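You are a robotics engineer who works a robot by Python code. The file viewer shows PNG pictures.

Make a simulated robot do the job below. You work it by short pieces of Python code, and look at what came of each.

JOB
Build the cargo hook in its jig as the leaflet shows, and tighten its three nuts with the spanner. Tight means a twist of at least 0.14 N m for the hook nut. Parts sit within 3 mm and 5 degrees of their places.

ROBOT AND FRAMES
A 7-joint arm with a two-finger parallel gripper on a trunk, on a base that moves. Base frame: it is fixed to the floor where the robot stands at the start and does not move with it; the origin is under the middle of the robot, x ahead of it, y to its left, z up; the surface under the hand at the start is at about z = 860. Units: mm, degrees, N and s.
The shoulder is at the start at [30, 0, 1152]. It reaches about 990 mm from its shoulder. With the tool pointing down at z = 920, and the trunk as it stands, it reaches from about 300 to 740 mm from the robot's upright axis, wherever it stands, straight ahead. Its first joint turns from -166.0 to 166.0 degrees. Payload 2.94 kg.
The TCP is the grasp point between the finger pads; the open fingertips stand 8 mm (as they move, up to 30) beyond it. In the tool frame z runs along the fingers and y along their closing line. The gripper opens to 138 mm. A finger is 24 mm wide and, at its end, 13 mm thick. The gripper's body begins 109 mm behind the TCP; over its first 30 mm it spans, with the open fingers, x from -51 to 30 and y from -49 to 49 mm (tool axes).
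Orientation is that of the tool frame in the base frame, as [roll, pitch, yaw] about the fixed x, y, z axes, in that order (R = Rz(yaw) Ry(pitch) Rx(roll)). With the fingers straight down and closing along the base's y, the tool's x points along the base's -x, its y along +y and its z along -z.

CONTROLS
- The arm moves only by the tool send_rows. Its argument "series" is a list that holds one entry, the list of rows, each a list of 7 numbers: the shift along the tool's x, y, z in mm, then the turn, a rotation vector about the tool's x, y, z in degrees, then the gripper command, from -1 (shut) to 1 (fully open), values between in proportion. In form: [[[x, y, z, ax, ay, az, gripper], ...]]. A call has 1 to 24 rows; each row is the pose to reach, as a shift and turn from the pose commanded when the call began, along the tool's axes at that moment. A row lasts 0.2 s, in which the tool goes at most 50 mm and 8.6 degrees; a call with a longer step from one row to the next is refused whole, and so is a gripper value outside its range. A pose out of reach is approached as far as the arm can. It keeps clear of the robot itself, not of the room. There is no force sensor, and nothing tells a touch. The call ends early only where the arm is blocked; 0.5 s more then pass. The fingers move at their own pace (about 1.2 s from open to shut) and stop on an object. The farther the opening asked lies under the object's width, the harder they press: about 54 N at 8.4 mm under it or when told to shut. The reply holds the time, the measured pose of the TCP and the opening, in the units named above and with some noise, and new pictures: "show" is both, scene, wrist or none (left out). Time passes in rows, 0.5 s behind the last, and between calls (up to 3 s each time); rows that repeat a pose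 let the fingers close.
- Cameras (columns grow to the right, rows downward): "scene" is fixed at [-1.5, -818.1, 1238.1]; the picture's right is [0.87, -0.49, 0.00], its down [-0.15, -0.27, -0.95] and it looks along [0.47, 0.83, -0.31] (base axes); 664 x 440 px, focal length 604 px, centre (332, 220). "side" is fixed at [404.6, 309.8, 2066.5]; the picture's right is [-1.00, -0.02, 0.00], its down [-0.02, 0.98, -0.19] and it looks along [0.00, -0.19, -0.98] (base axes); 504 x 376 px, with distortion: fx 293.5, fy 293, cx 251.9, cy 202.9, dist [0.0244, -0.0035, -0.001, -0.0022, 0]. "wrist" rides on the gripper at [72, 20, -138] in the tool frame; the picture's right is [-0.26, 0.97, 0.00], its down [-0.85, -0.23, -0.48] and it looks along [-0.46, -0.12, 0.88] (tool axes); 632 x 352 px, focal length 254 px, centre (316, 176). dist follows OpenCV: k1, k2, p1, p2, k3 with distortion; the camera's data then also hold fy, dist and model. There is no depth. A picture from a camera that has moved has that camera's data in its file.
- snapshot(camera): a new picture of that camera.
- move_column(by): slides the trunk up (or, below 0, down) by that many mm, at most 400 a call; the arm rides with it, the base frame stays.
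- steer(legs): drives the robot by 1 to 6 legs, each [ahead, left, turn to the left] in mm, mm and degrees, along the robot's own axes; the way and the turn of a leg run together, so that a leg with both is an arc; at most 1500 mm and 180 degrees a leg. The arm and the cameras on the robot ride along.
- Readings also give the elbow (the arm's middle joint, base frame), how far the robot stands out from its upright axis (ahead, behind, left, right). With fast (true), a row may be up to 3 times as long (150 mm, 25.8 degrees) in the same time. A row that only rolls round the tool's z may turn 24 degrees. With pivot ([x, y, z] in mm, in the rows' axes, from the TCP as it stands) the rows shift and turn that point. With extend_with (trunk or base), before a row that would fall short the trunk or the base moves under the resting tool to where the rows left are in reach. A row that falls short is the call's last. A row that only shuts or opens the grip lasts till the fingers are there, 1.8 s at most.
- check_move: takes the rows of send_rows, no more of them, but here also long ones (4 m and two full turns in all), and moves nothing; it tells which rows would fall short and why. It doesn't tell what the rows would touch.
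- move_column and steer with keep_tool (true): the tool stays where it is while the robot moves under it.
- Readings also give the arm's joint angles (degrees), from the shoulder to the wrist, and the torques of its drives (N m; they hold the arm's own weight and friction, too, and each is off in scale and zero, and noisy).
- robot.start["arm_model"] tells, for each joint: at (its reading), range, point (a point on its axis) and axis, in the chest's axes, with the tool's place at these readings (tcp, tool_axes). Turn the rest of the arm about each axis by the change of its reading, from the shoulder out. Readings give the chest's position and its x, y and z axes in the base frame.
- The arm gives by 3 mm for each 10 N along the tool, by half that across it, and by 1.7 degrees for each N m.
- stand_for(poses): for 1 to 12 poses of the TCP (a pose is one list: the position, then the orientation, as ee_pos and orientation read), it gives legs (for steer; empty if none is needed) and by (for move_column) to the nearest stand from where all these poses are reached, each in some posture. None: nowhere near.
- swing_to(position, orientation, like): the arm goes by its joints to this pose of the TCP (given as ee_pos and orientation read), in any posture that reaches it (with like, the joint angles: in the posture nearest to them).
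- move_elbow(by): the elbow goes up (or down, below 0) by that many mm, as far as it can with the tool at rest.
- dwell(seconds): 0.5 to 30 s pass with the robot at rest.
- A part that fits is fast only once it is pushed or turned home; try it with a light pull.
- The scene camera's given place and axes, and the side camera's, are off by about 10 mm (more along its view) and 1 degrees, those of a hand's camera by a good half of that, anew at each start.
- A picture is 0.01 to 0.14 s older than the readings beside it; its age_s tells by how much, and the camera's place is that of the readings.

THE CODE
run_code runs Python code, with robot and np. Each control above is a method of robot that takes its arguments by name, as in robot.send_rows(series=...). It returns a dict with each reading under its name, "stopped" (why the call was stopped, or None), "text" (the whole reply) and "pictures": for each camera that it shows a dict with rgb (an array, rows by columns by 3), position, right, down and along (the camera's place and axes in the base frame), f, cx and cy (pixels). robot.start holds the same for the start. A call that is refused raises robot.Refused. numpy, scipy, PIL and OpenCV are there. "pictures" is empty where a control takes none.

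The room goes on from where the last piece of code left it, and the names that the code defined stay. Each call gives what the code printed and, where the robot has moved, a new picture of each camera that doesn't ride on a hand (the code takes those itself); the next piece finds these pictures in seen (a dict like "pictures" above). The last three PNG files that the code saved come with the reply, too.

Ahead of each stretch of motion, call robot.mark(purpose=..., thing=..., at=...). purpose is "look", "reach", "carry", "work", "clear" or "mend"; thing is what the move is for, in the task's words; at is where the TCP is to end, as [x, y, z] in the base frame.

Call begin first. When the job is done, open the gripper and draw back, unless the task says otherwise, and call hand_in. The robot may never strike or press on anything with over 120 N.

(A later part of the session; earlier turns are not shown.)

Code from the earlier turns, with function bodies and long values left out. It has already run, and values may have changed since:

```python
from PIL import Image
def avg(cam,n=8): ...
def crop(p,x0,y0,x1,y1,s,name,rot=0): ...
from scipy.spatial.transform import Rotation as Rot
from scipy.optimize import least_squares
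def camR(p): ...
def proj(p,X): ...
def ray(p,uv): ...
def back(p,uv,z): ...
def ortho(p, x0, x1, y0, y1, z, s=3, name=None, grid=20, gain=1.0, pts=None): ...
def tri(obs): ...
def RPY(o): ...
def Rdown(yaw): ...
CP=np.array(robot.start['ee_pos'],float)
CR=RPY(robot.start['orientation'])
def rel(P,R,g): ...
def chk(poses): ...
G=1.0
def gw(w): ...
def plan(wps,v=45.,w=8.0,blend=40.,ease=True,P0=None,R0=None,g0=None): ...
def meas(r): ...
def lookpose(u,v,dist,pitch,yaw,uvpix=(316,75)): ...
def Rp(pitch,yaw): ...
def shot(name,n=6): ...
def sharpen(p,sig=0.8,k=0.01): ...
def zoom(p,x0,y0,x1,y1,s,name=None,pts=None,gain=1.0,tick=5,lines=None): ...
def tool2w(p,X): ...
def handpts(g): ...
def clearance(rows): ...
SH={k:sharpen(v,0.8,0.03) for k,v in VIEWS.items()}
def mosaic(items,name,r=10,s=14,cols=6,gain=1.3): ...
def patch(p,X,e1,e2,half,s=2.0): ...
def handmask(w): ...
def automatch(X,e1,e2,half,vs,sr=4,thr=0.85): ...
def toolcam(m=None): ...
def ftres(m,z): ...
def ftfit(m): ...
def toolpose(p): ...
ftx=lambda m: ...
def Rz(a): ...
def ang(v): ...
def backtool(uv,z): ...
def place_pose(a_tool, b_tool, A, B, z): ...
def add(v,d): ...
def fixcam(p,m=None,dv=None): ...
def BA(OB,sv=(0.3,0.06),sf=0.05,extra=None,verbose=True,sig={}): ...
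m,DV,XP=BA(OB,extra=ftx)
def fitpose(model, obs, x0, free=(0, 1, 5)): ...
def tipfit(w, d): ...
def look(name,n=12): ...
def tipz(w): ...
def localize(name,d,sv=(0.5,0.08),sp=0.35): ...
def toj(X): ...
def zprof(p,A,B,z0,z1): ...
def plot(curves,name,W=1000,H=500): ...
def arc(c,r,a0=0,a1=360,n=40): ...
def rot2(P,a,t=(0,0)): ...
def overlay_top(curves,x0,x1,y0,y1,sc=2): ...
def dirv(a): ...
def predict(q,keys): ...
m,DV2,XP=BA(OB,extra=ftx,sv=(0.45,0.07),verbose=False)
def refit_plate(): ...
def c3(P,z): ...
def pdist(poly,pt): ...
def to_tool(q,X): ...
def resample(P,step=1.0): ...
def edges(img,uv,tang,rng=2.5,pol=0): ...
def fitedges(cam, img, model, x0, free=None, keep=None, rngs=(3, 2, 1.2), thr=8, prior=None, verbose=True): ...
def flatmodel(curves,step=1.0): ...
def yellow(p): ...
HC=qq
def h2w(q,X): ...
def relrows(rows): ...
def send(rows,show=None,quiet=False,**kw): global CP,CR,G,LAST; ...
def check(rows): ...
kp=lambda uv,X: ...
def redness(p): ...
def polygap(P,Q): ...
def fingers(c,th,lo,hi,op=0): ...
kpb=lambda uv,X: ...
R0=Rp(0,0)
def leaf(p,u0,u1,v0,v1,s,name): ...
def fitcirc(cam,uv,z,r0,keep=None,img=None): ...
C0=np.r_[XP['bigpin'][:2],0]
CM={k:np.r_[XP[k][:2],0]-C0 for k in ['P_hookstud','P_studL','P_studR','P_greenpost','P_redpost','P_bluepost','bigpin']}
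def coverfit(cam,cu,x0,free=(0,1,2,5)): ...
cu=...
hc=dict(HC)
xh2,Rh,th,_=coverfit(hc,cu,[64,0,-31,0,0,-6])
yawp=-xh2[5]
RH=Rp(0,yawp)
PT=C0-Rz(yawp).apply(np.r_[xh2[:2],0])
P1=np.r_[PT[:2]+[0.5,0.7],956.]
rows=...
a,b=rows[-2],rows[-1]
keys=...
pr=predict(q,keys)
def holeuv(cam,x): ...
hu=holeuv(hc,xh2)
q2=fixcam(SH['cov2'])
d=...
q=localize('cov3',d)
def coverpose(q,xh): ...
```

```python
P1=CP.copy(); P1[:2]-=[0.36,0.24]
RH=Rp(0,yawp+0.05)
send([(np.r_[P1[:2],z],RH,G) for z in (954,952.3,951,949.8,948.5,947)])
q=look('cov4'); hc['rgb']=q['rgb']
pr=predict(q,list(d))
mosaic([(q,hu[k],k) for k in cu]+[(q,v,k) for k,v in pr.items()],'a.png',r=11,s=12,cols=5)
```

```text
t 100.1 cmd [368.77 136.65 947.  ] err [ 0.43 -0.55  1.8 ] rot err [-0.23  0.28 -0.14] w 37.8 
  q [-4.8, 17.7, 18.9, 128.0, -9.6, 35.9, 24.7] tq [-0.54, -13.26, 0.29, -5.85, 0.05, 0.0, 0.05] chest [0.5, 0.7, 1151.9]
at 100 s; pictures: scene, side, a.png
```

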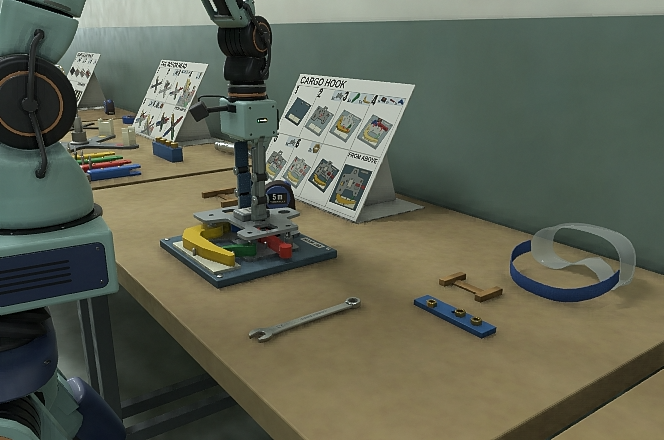

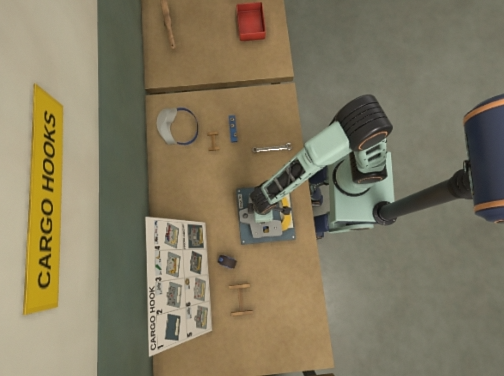

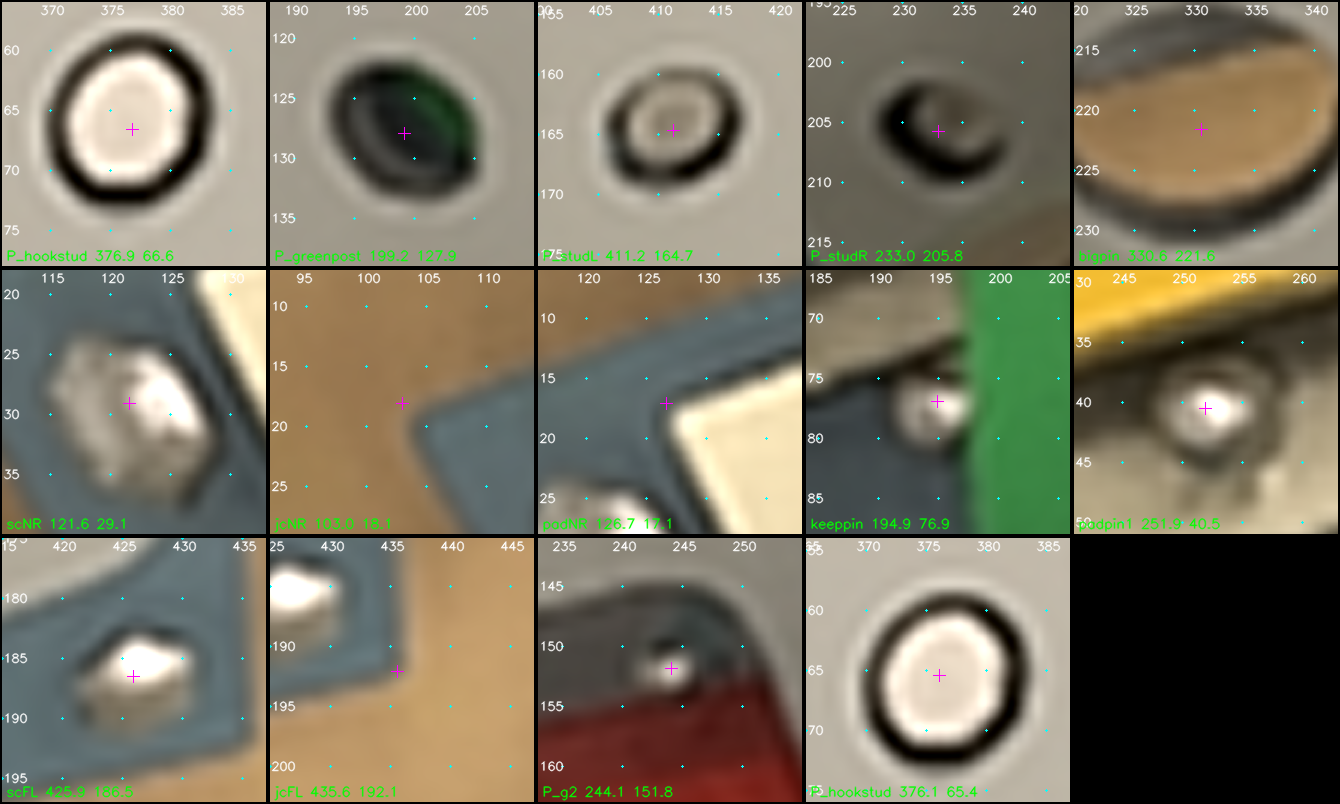

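```python
send([(np.r_[P1[:2],z],RH,G) for z in (944,941.5,939.5,937.5,935,932.5,931)])
q=look('cov5'); hc['rgb']=q['rgb']
pr=predict(q,list(d))
mosaic([(q,hu[k],k) for k in cu]+[(q,v,k) for k,v in pr.items()],'a.png',r=11,s=12,cols=5)
print(q['tP'])
zoom(q,100,0,500,260,3,'b.png',tick=0)
```

```text
t 101.7 cmd [368.77 136.65 931.  ] err [-0.07 -0.55  4.9 ] rot err [ 0.31 -0.07 -0.14] w 37.8 
  q [-5.3, 19.4, 18.3, 128.5, -10.6, 33.5, 25.4] tq [-0.79, -9.9, -0.54, -3.67, -0.17, -0.52, 0.19] chest [-0.9, 0.1, 1152.0]
[368.92 136.55 934.18]
at 102 s; pictures: scene, side, a.png, b.png
```

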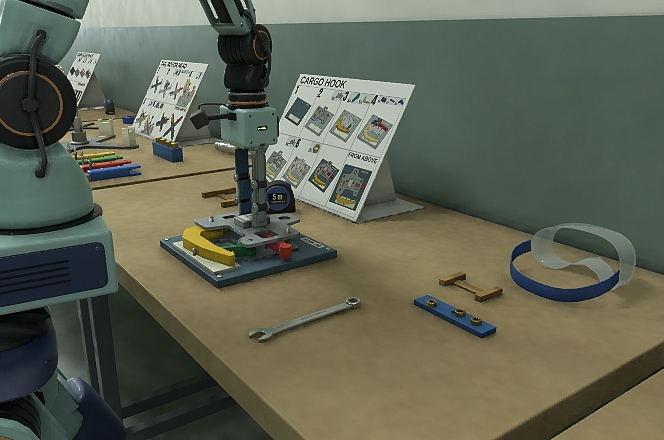

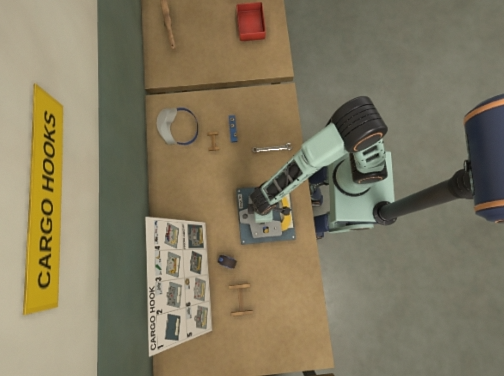

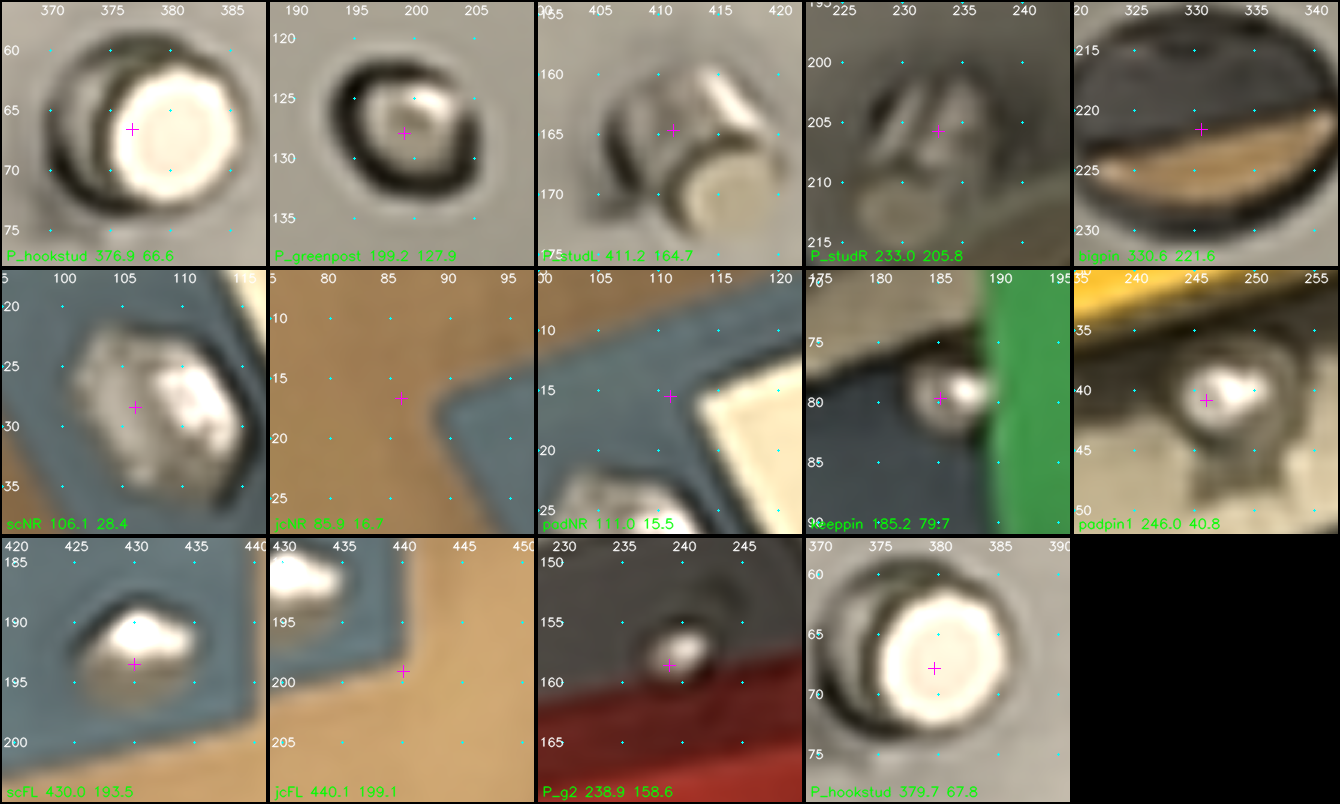

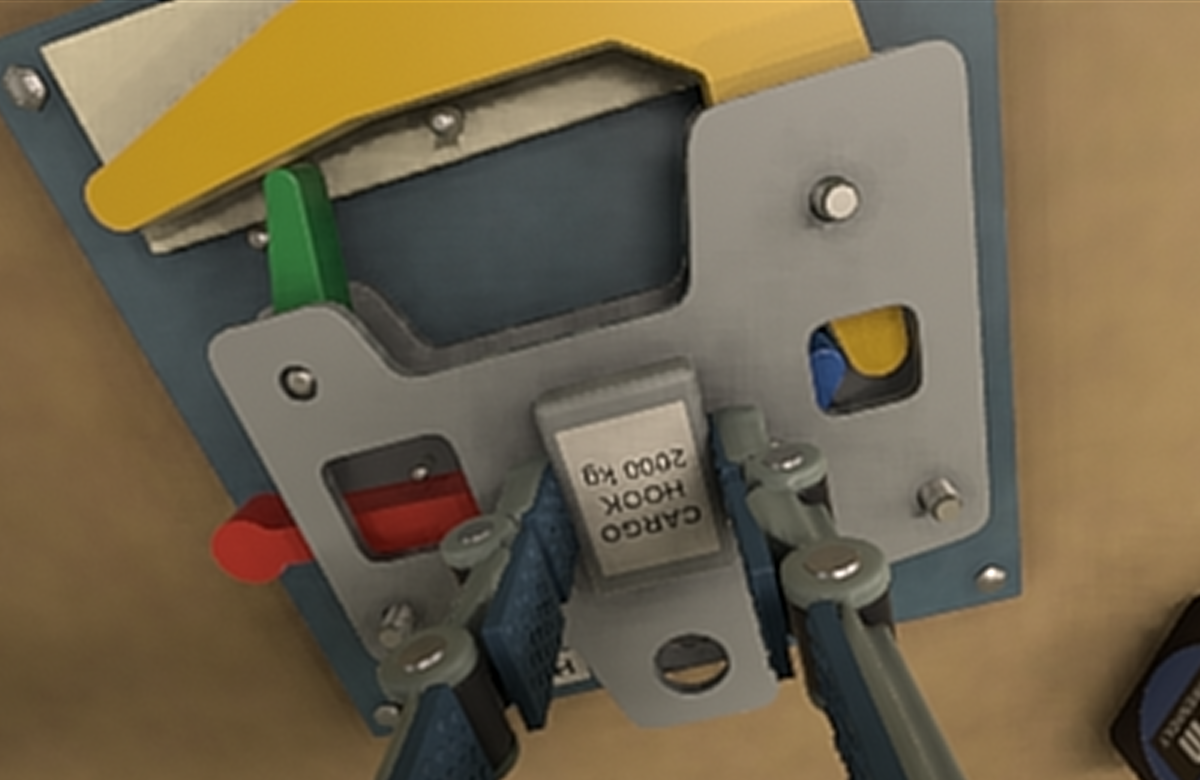

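```python
d={'scNR':(108.1,28.6),'jcNR':(88.3,16.7),'padNR':(112.7,15.4),'keeppin':(186.1,79.4),'padpin1':(247.1,40.4),'scFL':(430.3,192.8),'jcFL':(440.3,198.1),'P_g2':(239.7,157.5),'P_hookstud':(380.4,67.0)}
q=localize('cov5',d,sv=(1.0,0.12)); print(q['tP'])
Rv,tv,out=coverpose(q,xh2); print(tv)
tiles=[]
for n in ['red1','sol1']:
    c=fixcam(SH[n],None,DV.get(n)); print(n,c['position'],predict(c,['nut1','nut2','nut3']))
    tiles.append(ortho(c,460,530,-320,-190,874,9,None,grid=10,gain=1.3))
Image.fromarray(np.vstack(tiles)).save('a.png')
```

```text
dv [ 0.19 -0.52  1.06 -0.05  0.04 -0.05] res {'scNR': [-0.2, -0.3], 'jcNR': [-0.3, -0.0], 'padNR': [0.2, 0.1], 'keeppin': [0.5, -0.1], 'padpin1': [-0.1, 0.1], 'scFL': [0.0, -0.2], 'jcFL': [0.1, 0.2], 'P_g2': [0.1, 0.3], 'P_hookstud': [-0.3, 0.1]} 
 tool-cmd [ 0.33 -0.61  4.25] [ 0.11 -0.03 -0.19]
[369.1  136.03 935.25]
P_hookstud [  0.62   0.06 -15.87]
P_studL [  0.68  -0.13 -16.51]
P_studR [  0.3   -0.17 -15.11]
P_greenpost [ 0.3   0.   -4.87]
P_redpost [ 0.43 -0.11 -5.51]
P_bluepost [ 0.57 -0.09 -5.66]
bigpin [ 0.51 -0.25 13.02]
rot [ 0.11 -0.03 -0.14]
[432.96 141.1  904.9 ]
red1 [ 437.33 -190.91 1081.98] {'nut1': (np.float64(390.9), np.float64(51.7)), 'nut2': (np.float64(422.2), np.float64(97.6)), 'nut3': (np.float64(432.3), np.float64(127.7))}
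sol1 [ 473.51 -459.54 1081.87] {'nut1': (np.float64(154.6), np.float64(221.8)), 'nut2': (np.float64(159.9), np.float64(188.5)), 'nut3': (np.float64(171.1), np.float64(167.2))}
at 102 s; pictures: a.png
```

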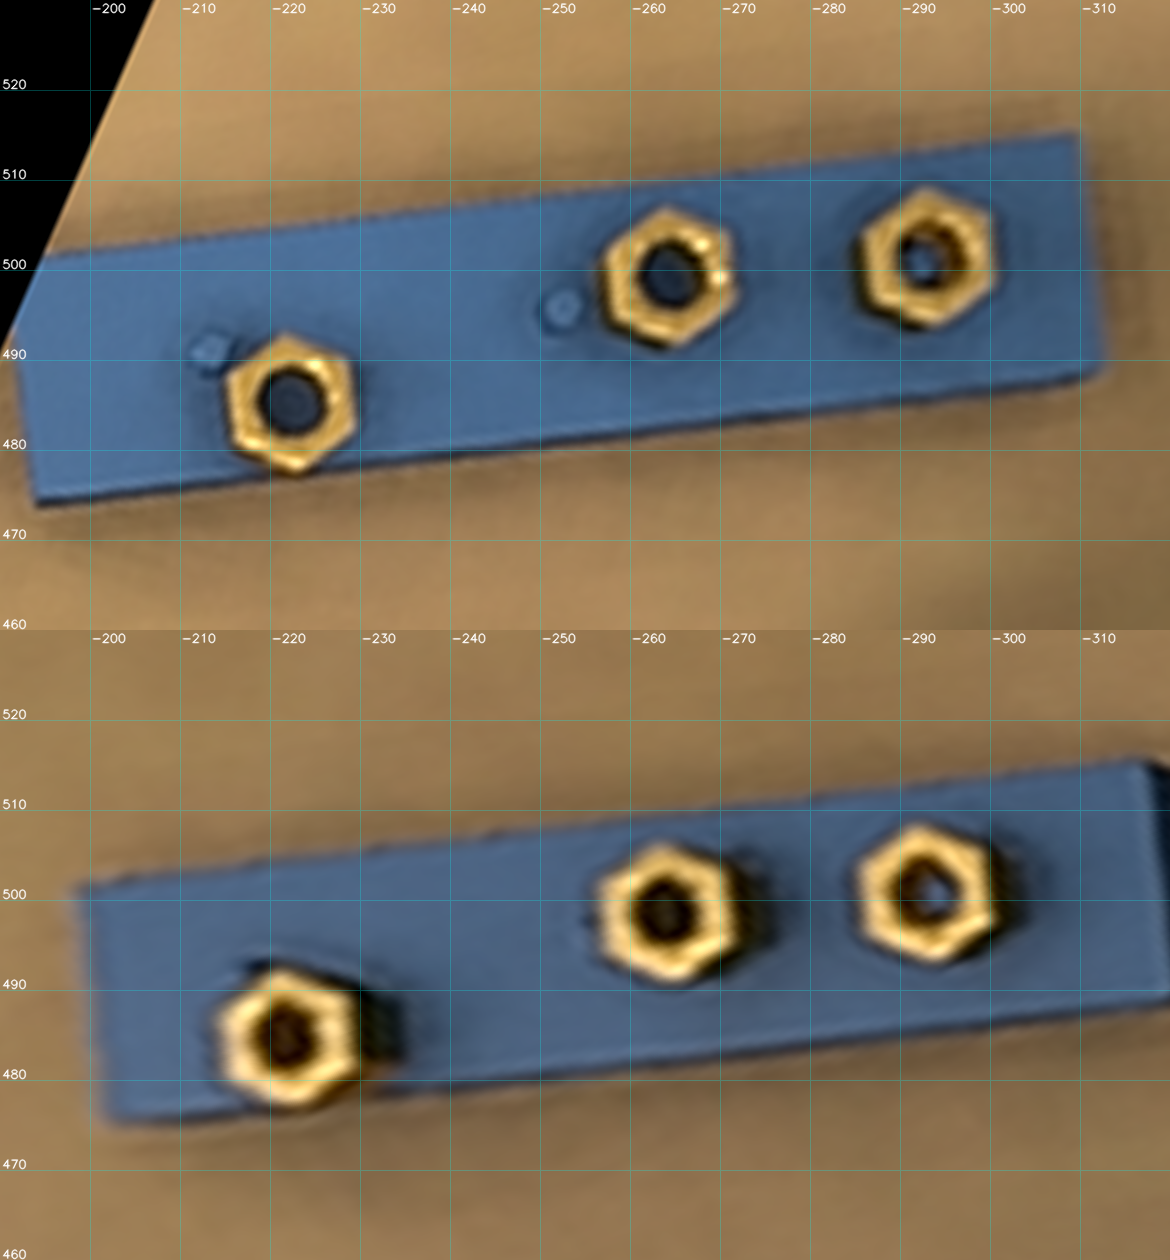

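```python
for k,uv in {'P_hookstud':(380.4,67.0),'P_studL':(415.6,169.9),'P_studR':(229.9,212.4)}.items():
    H=Rz(xh2[5]).apply(CM[k])+xh2[:3]
    s=least_squares(lambda h: proj(HC,H+[0,0,h[0]])[0]-uv,[10.]); print(k,s.x,s.fun)
def hexpts(a,af=13.,n=5,trim=0.22):
    P=[];T=[]
    for i in range(6):
        nrm=np.radians(a+60*i); u=np.array([np.cos(nrm),np.sin(nrm),0]); t=np.array([-u[1],u[0],0])
        for s_ in np.linspace(-1,1,n)*af*0.2887*(1-trim): P.append(u*af/2+t*s_); T.append(t)
    return np.array(P),np.array(T)
def hexline(c,a,af=13.):
    t=np.radians(a+30+60*np.arange(7)); return np.c_[c[0]+af*0.57735*np.cos(t),c[1]+af*0.57735*np.sin(t),np.full(7,c[2])]
def nutmodel(x):
    P,T=hexpts(x[3],x[4]); return P+x[:3],T
c=fixcam(SH['red1'],None,DV.get('red1')); NUT={}
for k in ['nut1','nut2','nut3']:
    x,e=fitedges(c,c['rgb'],nutmodel,[*XP[k],33.,13.],free=(0,1,3,4),rngs=(1.5,1.0)); NUT[k]=x
mosaic([(c,proj(c,NUT[k][:3])[0],k,[proj(c,hexline(NUT[k],NUT[k][3],NUT[k][4]))]) for k in NUT],'a.png',r=18,s=12,cols=3)
print(XP['nut1'],XP['nut2'],XP['nut3'])
```

```text
P_hookstud [8.67] [-0.49  1.01]
P_studL [9.16] [-0.28  0.22]
P_studR [9.27] [-0.04 -0.02]
fit [ 485.27 -222.46  873.87   36.25   13.36] n 30 med 0.11
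fit [ 499.2  -264.52  874.05   36.04   13.5 ] n 30 med 0.07
fit [ 501.37 -293.34  873.88   36.16   13.59] n 30 med 0.11
[ 484.87 -222.16  873.87] [ 498.87 -264.26  874.05] [ 501.46 -292.66  873.88]
at 102 s; pictures: a.png
```

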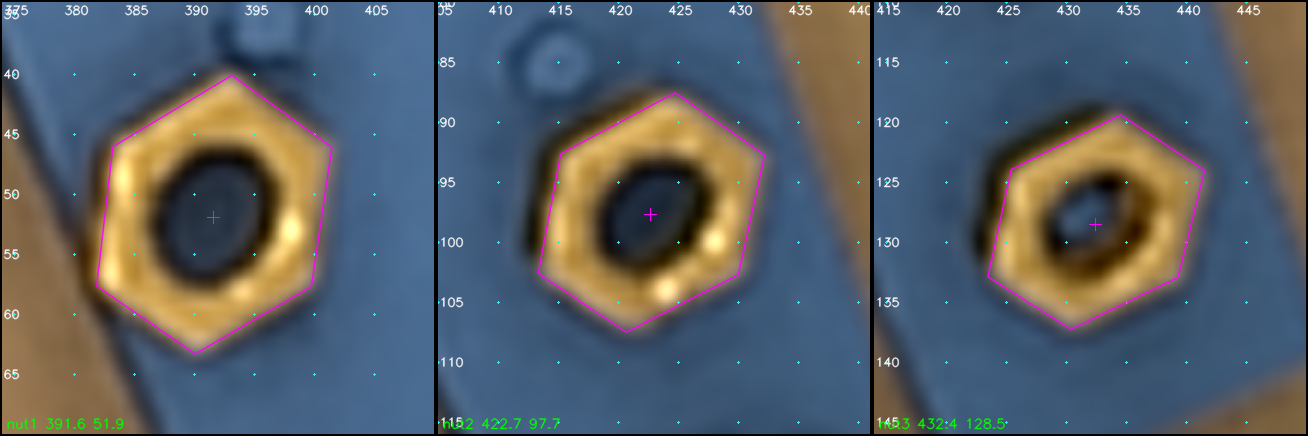

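```python
robot.mark(purpose='clear',thing='cover plate',at=[369,137,960])
P1=CP.copy()
send([(P1+[0,0,2.5],CR,gw(45))],quiet=True)
RH=Rp(0,66.2); PH=np.array([485.6,-222.0,922.])
rows=plan([(np.r_[P1[:2],962],CR,gw(47)),([395,60,968],Rp(0,16),gw(44)),([480,-205,950],Rp(0,64),gw(28)),(PH,RH,gw(28))],v=42,w=8,blend=25)
print(len(rows),check(rows)); print([r_[0].round(0).tolist() for r_ in rows[:4]])
send(rows[:2],quiet=True) if False else None
robot.mark(purpose='reach',thing='first nut',at=[485,-222,897])
send(rows)
q=look('n1a'); zoom(q,0,0,632,352,2,'a.png',tick=0)
pr=predict(q,['nut1','nut2','nut3'])
mosaic([(q,proj(q,NUT[k][:3])[0],k,[proj(q,hexline(NUT[k],NUT[k][3],13))]) for k in NUT],'b.png',r=20,s=11,cols=3)
```

```text
12 every row is in reach
[[369.0, 136.0, 952.0], [378.0, 109.0, 964.0], [391.0, 73.0, 967.0], [402.0, 37.0, 966.0]]
t 105.3 cmd [ 485.6 -222.   922. ] err [-0.6 -1.9 -0.4] rot err [0.12 0.27 0.  ] w 27.9 
  q [42.0, 38.0, 21.1, 99.8, -18.1, 45.8, -78.4] tq [-0.33, -18.29, 1.54, -6.05, 0.08, -0.03, 0.05] chest [-1.0, 0.9, 1150.7]
at 105 s; pictures: scene, side, a.png, b.png
```

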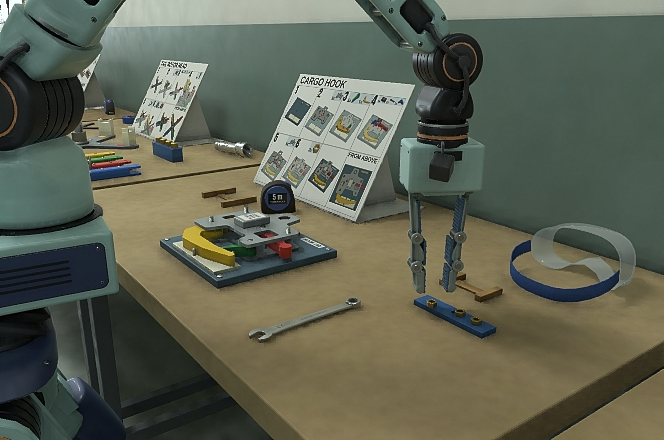

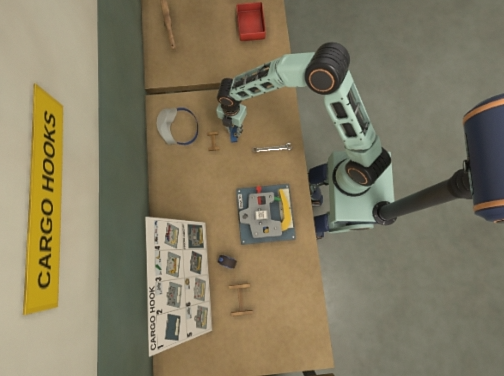

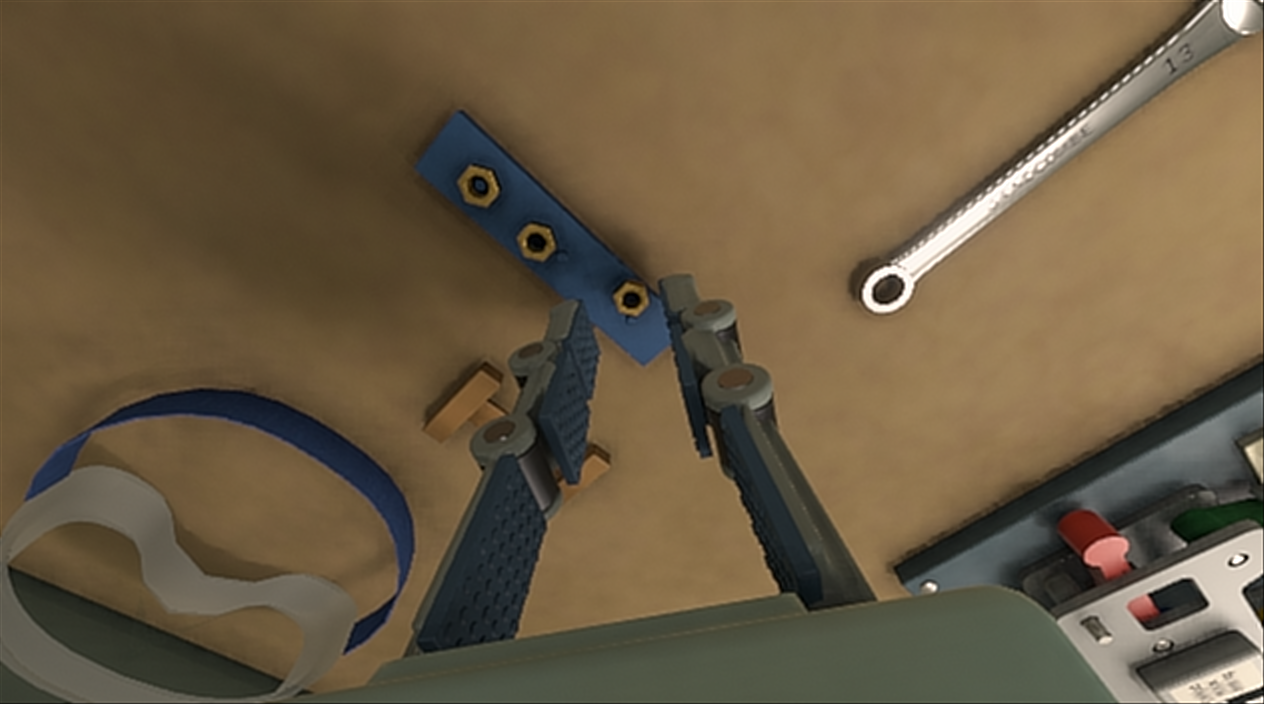

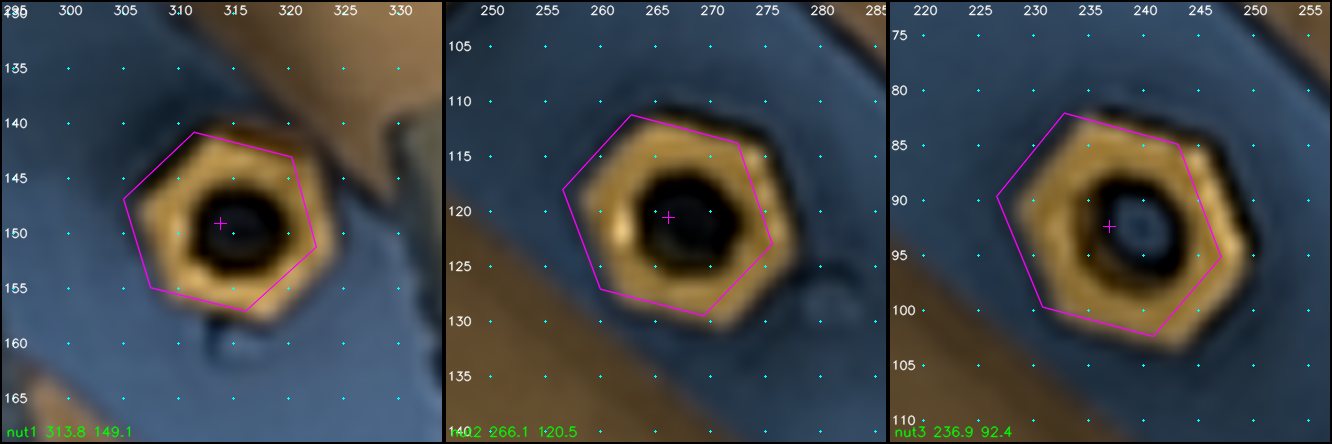

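```python
N2={}
for k,uv in {'nut1':(315.6,149.8),'nut2':(268.2,121.3),'nut3':(239.3,92.9)}.items():
    c0=np.ravel(back(q,uv,874))
    x,e=fitedges(q,q['rgb'],nutmodel,[*c0,36.2,13.],free=(0,1,3),rngs=(1.2,0.8)); N2[k]=x
    print(k,np.round(x[:2]-NUT[k][:2],2),proj(q,x[:3]),'rel tool',x[:3]-q['tP'])
print(q['tP']-CP)
cr=fixcam(SH['red1'],None,DV.get('red1')); cs=fixcam(SH['sol1'],None,DV.get('sol1'))
pc=fixcam(sharpen(avg('scene',16),0.8,0.03))
a=zoom(q,195,45,345,195,7,None,tick=5,gain=1.5); Image.fromarray(a).save('a.png')
zoom(pc,405,270,505,345,12,'b.png',tick=5,lines=[proj(pc,hexline(N2[k],36.2)) for k in N2])
```

```text
fit [ 484.39 -221.12  874.     37.18   13.  ] n 30 med 0.15
nut1 [-0.88  1.33] [[315.64 149.67]] rel tool [ -0.72   1.63 -47.52]
fit [ 498.25 -263.25  874.     34.16   13.  ] n 30 med 0.36
nut2 [-0.95  1.27] [[268.17 120.99]] rel tool [ 13.13 -40.49 -47.52]
fit [ 500.49 -292.17  874.     35.7    13.  ] n 30 med 0.45
nut3 [-0.88  1.18] [[238.87  92.94]] rel tool [ 15.37 -69.41 -47.52]
[-0.48 -0.76 -0.48]
at 105 s; pictures: a.png, b.png
```

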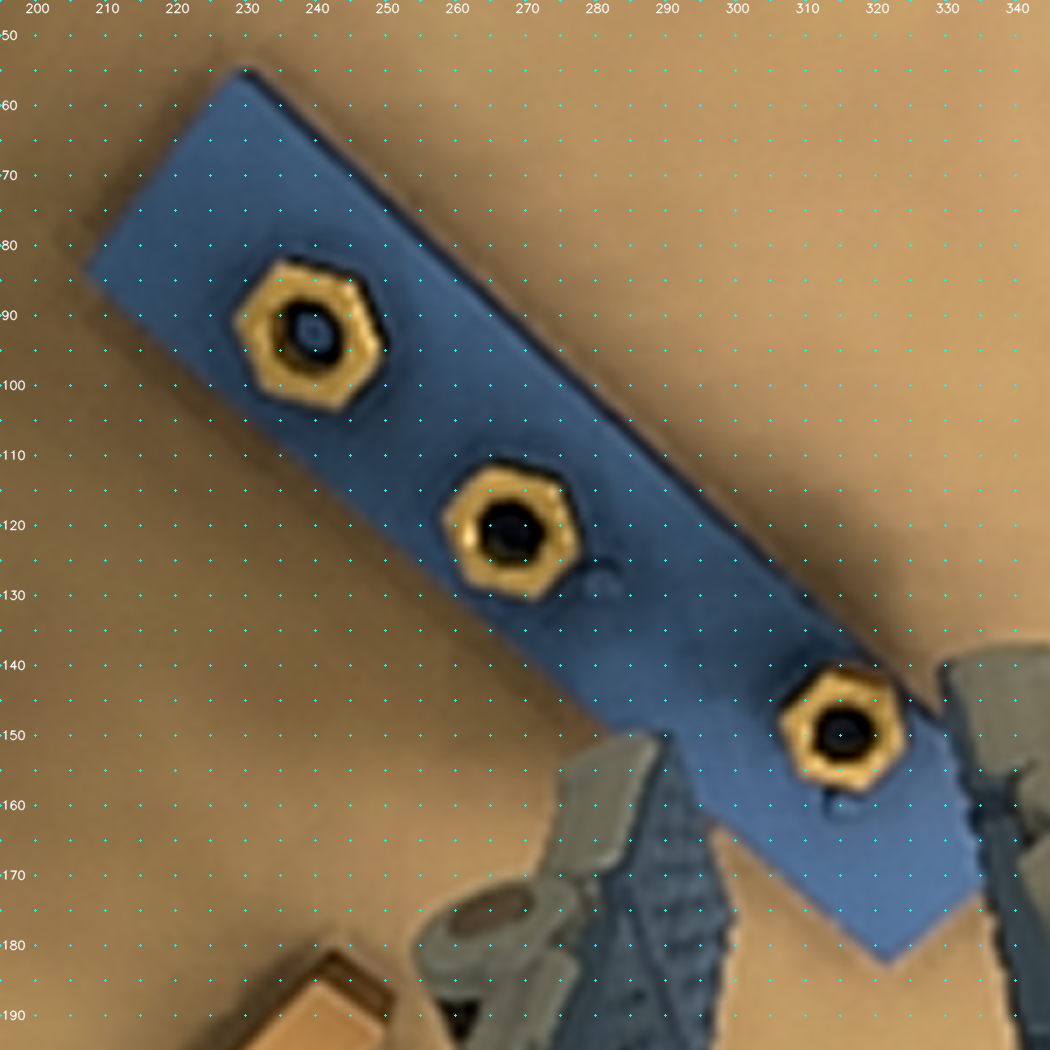

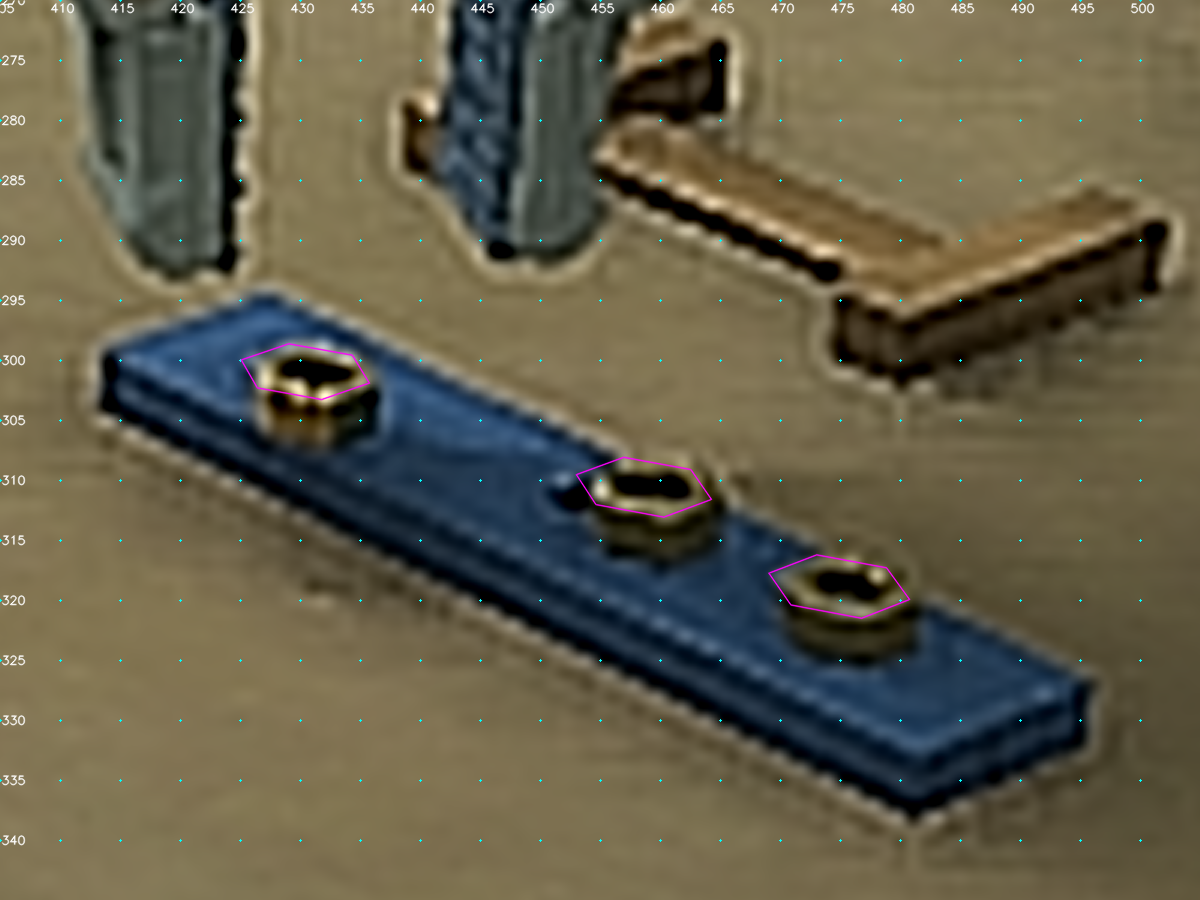

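```python
Rt=Rot.from_matrix(q['tR']); L=[]
for tz,col in ((28.5,(255,0,255)),(30,(0,255,0))):
    for sy in (-1,1):
        L.append((proj(pc,q['tP']+Rt.apply([[-12,sy*14,tz],[12,sy*14,tz],[12,sy*24,tz],[-12,sy*24,tz],[-12,sy*14,tz]]))+[0.6,-0.2],col))
a=zoom(pc,405,265,465,310,20,None,tick=0,lines=L,gain=1.3)
Image.fromarray(a).save('a.png')
tc=toolcam(); tc['rgb']=q['rgb']; L=[]
for tz,col in ((28.5,(255,0,255)),(30,(0,255,0))):
    for sy in (-1,1):
        L.append((proj(tc,np.array([[-12,sy*14,0],[-12,sy*14,tz],[12,sy*14,tz],[12,sy*14,0]])),col))
zoom(q,265,125,365,215,11,'b.png',tick=0,lines=L,gain=1.6)
```

```text
at 105 s; pictures: a.png, b.png
```

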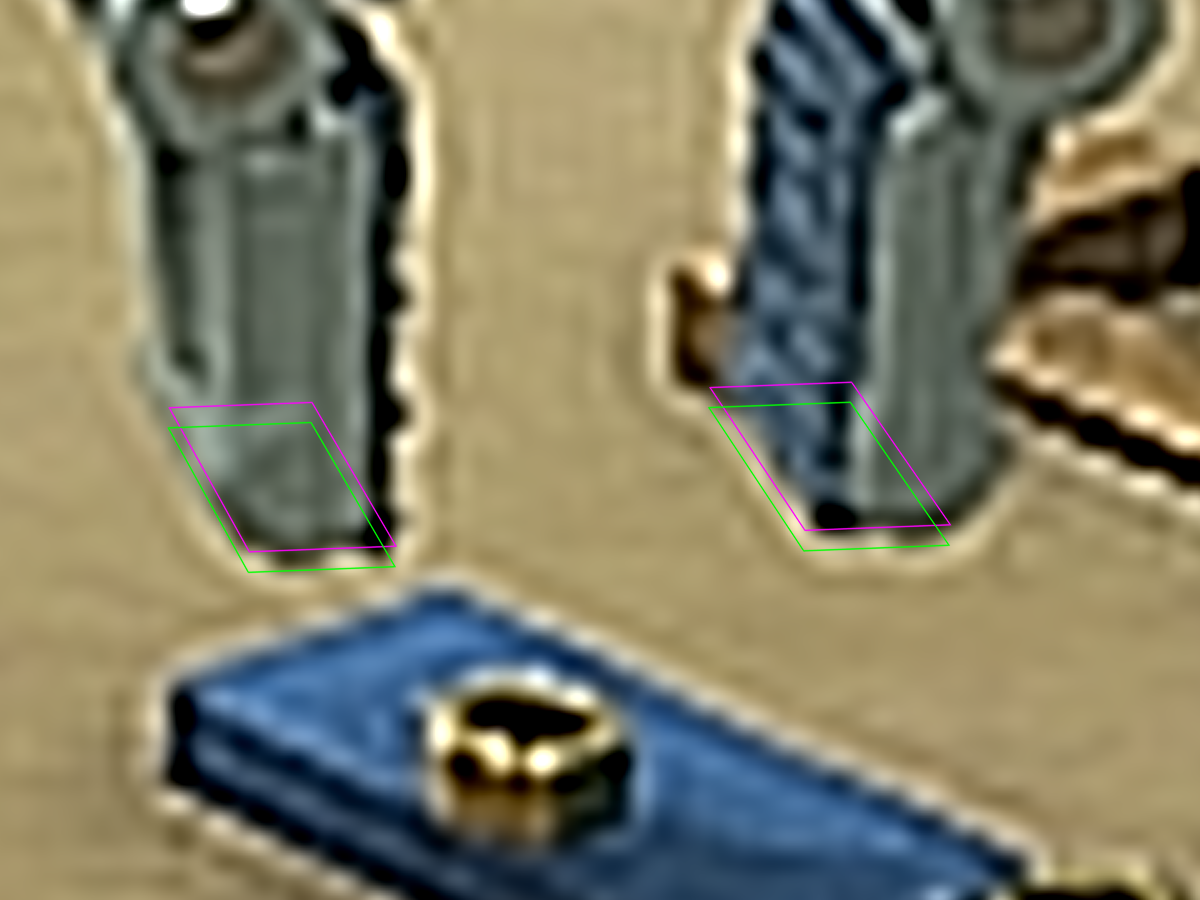

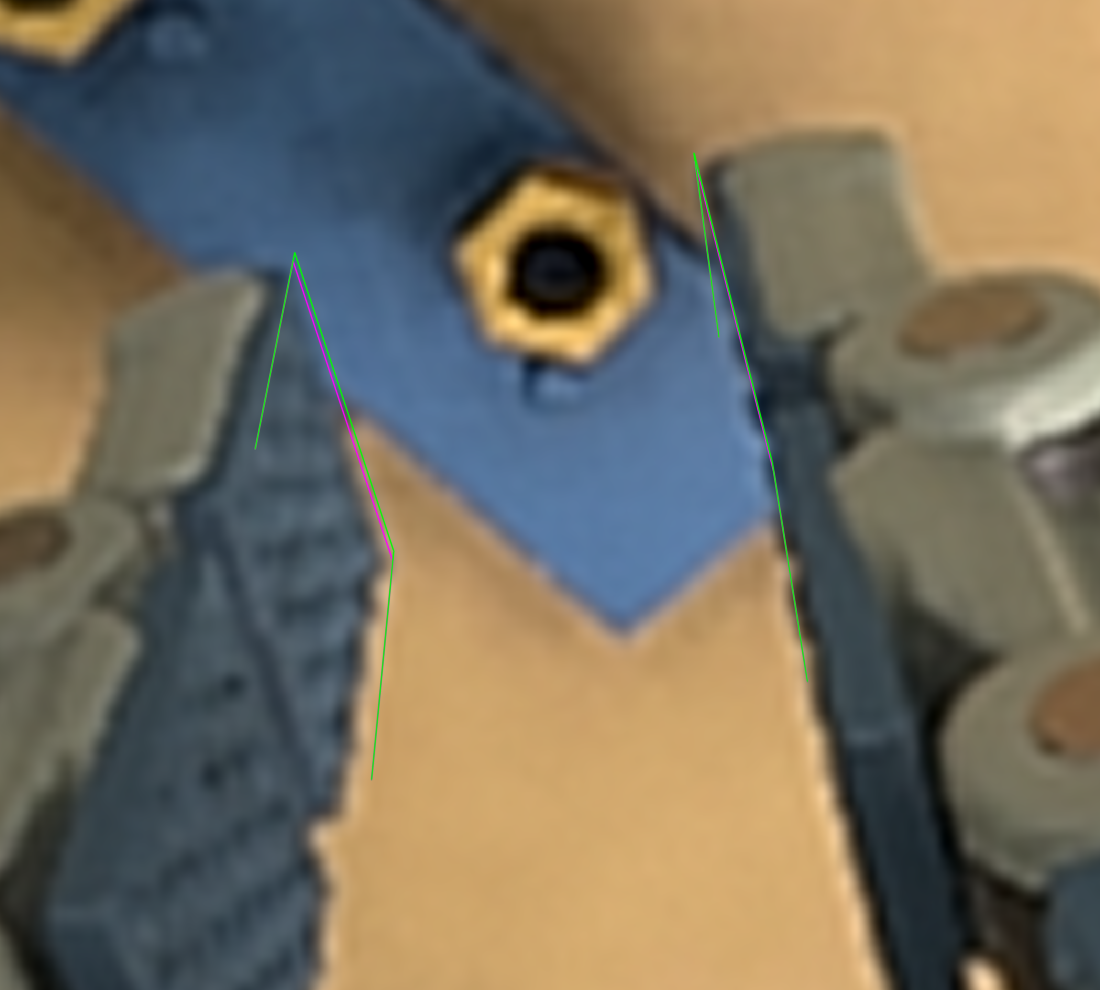

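```python
print(tipz(13),tipz(20),tipz(28))
P1=CP+[-0.72,1.63,0]; P1[2]=897.2
send(plan([(np.r_[P1[:2],912],RH,gw(24)),(P1,RH,gw(21))],v=10,blend=3))
q=look('n1b')
hc['rgb']=q['rgb']
N3={}
for k in N2:
    x,e=fitedges(q,q['rgb'],nutmodel,N2[k],free=(0,1,3),rngs=(2,1.2,0.8)); N3[k]=x
    print(k,np.round(x[:2]-N2[k][:2],2),proj(q,x[:3]),'rel tool',x[:3]-q['tP'])
print(np.linalg.norm(N3['nut1'][:2]-N3['nut3'][:2]),np.linalg.norm(N2['nut1'][:2]-N2['nut3'][:2]))
mosaic([(q,proj(q,N3[k][:3])[0],k,[proj(q,hexline(N3[k],N3[k][3],13))]) for k in NUT],'b.png',r=22,s=10,cols=3,gain=1.6)
```

```text
28.106666666666666 28.333333333333332 28.546666666666667
t 106.9 cmd [ 484.88 -220.37  897.2 ] err [-1.28 -1.73  1.  ] rot err [0.08 0.18 0.  ] w 21.3 
  q [41.1, 40.2, 20.1, 100.5, -19.1, 42.7, -77.3] tq [-0.79, -18.45, 1.63, -5.56, 0.07, 0.04, 0.07] chest [-1.0, 0.9, 1150.7]
fit [ 484.68 -222.08  874.     36.34   13.  ] n 30 med 0.19
nut1 [ 0.29 -0.95] [[312.58 160.78]] rel tool [  0.51  -0.84 -23.71]
fit [ 498.67 -264.37  874.     35.53   13.  ] n 30 med 0.38
nut2 [ 0.42 -1.12] [[258.85 129.27]] rel tool [ 14.5  -43.13 -23.71]
fit [ 501.23 -293.26  874.     36.06   13.  ] n 30 med 0.41
nut3 [ 0.74 -1.09] [[224.91  98.48]] rel tool [ 17.06 -72.02 -23.71]
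73.07886853268083 72.84137986478342
at 107 s; pictures: scene, side, b.png
```

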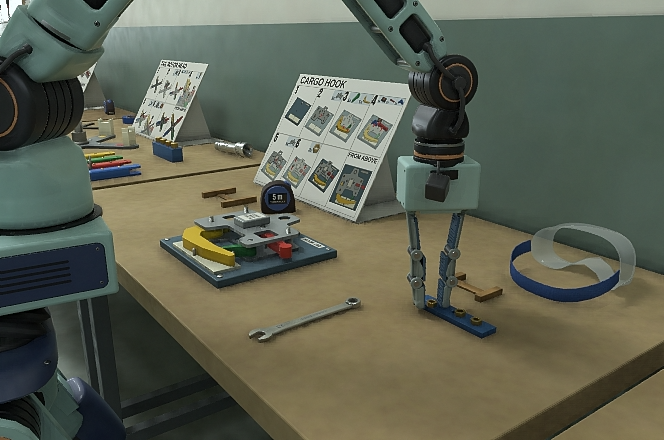

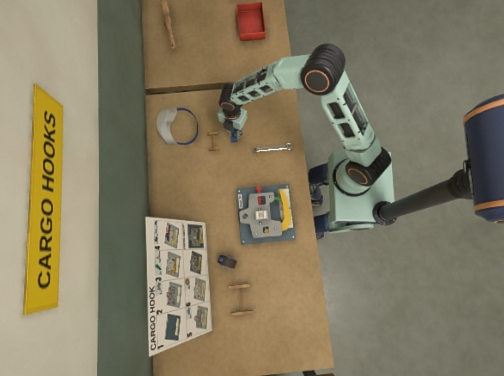

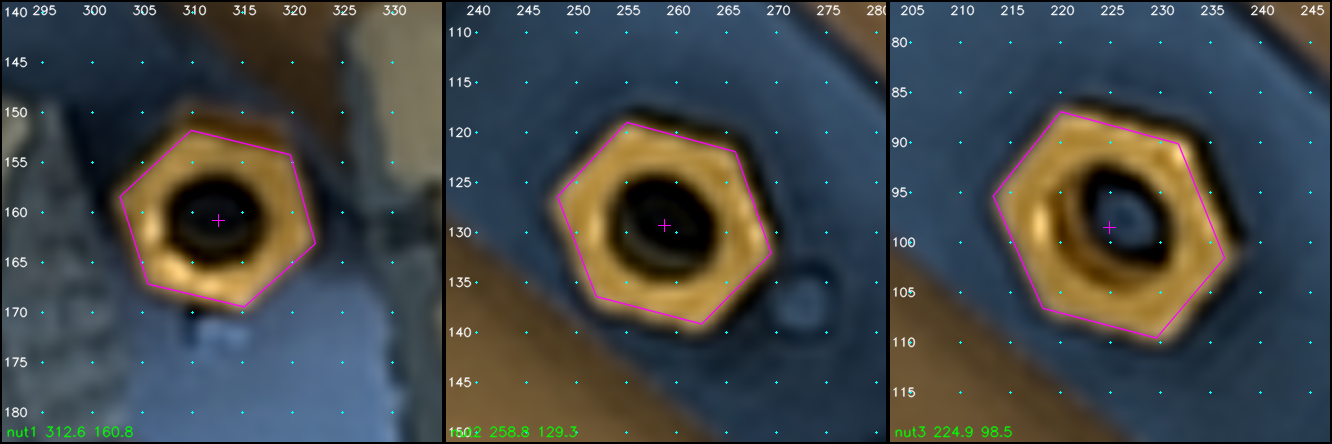

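```python
P1=CP+[0.45,-0.7,-0.4]
send([(P1,RH,gw(18)),(P1,RH,gw(7.5))])
q=look('n1c'); hc['rgb']=q['rgb']
zoom(q,270,120,360,210,11,'a.png',tick=0,gain=1.8,lines=[proj(hc,hexline([0,0,-23.3],90,13))])
```

```text
t 108.2 cmd [ 485.33 -221.07  896.8 ] err [-1.83 -1.23  1.5 ] rot err [0.08 0.18 0.  ] w 13.2 
  q [41.1, 40.2, 20.1, 100.5, -19.1, 42.8, -77.4] tq [-0.75, -17.93, 1.37, -5.71, 0.01, 0.15, 0.06] chest [-1.0, 0.9, 1150.7]
at 108 s; pictures: scene, side, a.png
```

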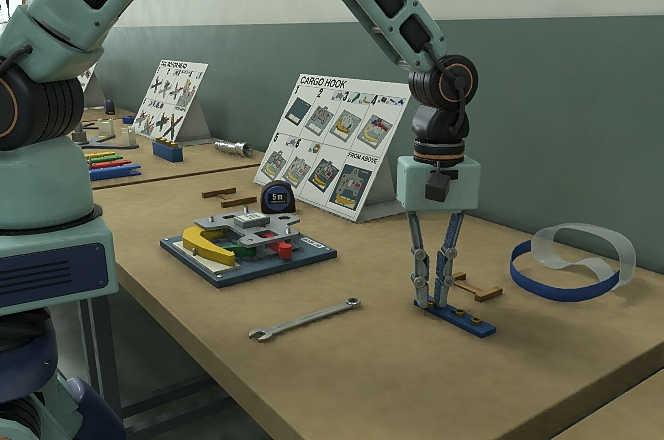

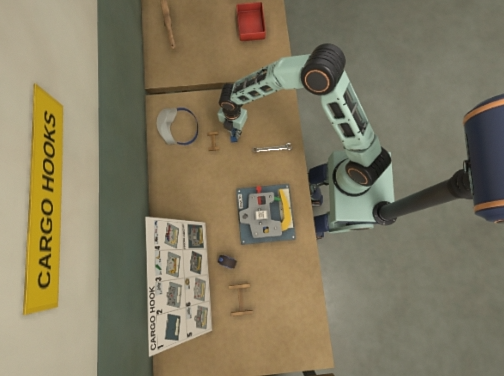

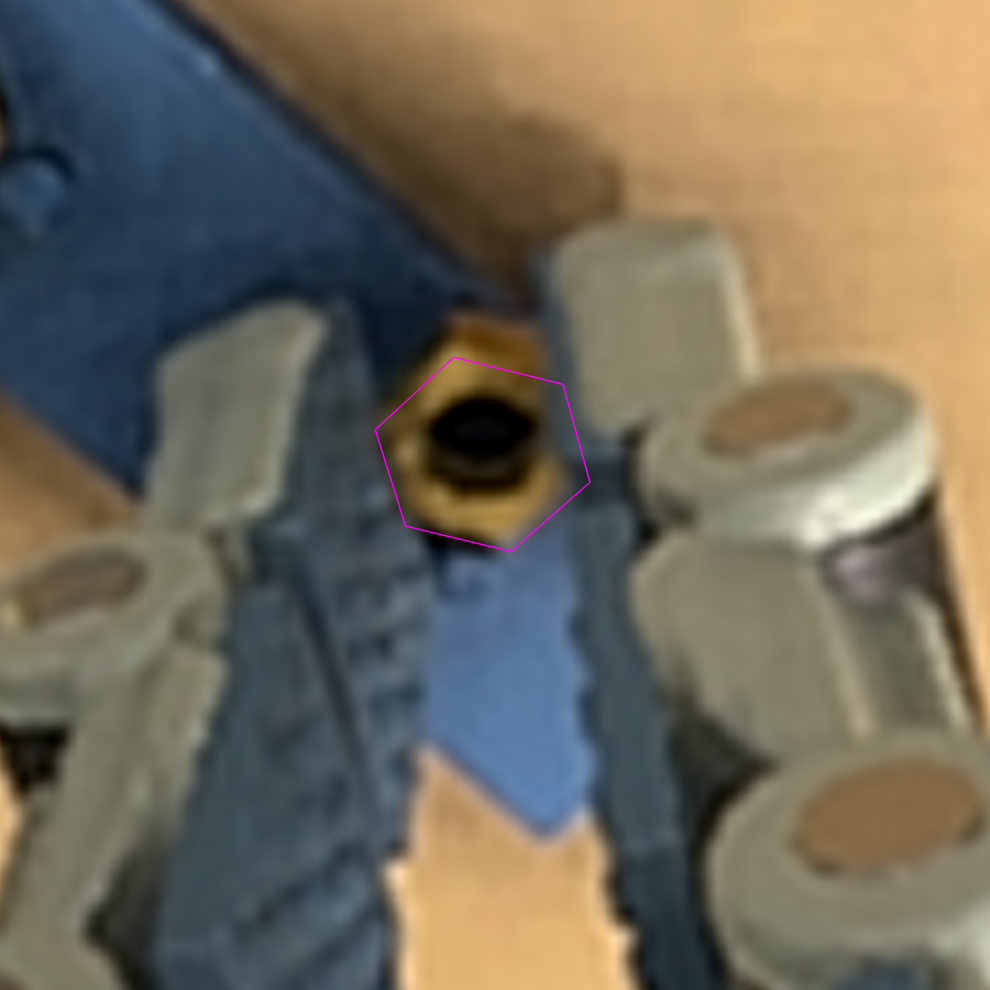

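```python
S=XP['P_studR']; RH=Rp(0,172)
PH=np.r_[S[:2]+[0.2,0.4],948.]
rows=plan([(CP+[0,0,25],Rp(0,70),G),([455,-120,962],Rp(0,115),G),(PH+[2,-8,14],Rp(0,168),G),(PH,RH,G)],v=35,w=8.2,blend=20)
rows[0]=(CP+[0,0,8],CR,G)
print(len(rows),check(rows),clearance(rows)); print([r_[0].round(0).tolist() for r_ in rows])
robot.mark(purpose='carry',thing='first nut',at=[403,61,943])
send(rows)
q=look('n1d'); hc['rgb']=q['rgb']
zoom(q,0,0,632,352,2,'a.png',tick=0)
zoom(q,270,120,360,210,11,'b.png',tick=0,gain=1.5,lines=[proj(hc,hexline([0,0,-23.3],90,13))],pts=[proj(q,S)[0]])
```

```text
15 every row is in reach leaflet 208 wall 310
[[485.0, -221.0, 905.0], [481.0, -208.0, 927.0], [476.0, -191.0, 934.0], [471.0, -174.0, 941.0], [466.0, -156.0, 948.0], [461.0, -139.0, 954.0], [455.0, -121.0, 961.0], [448.0, -97.0, 962.0], [441.0, -72.0, 962.0], [434.0, -47.0, 962.0], [427.0, -22.0, 962.0], [419.0, 4.0, 962.0], [412.0, 29.0, 962.0], [405.0, 53.0, 960.0], [403.0, 62.0, 948.0]]
Traceback (most recent call last):
  File "code96", line 7, in <module>
    send(rows)
    ~~~~^^^^^^
  File "code57", line 16, in send
    r=robot.send_rows(**a); LAST=r
Refused: row 2 steps farther than a row can; nothing moved
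at 108 s; pictures: scene, side
```

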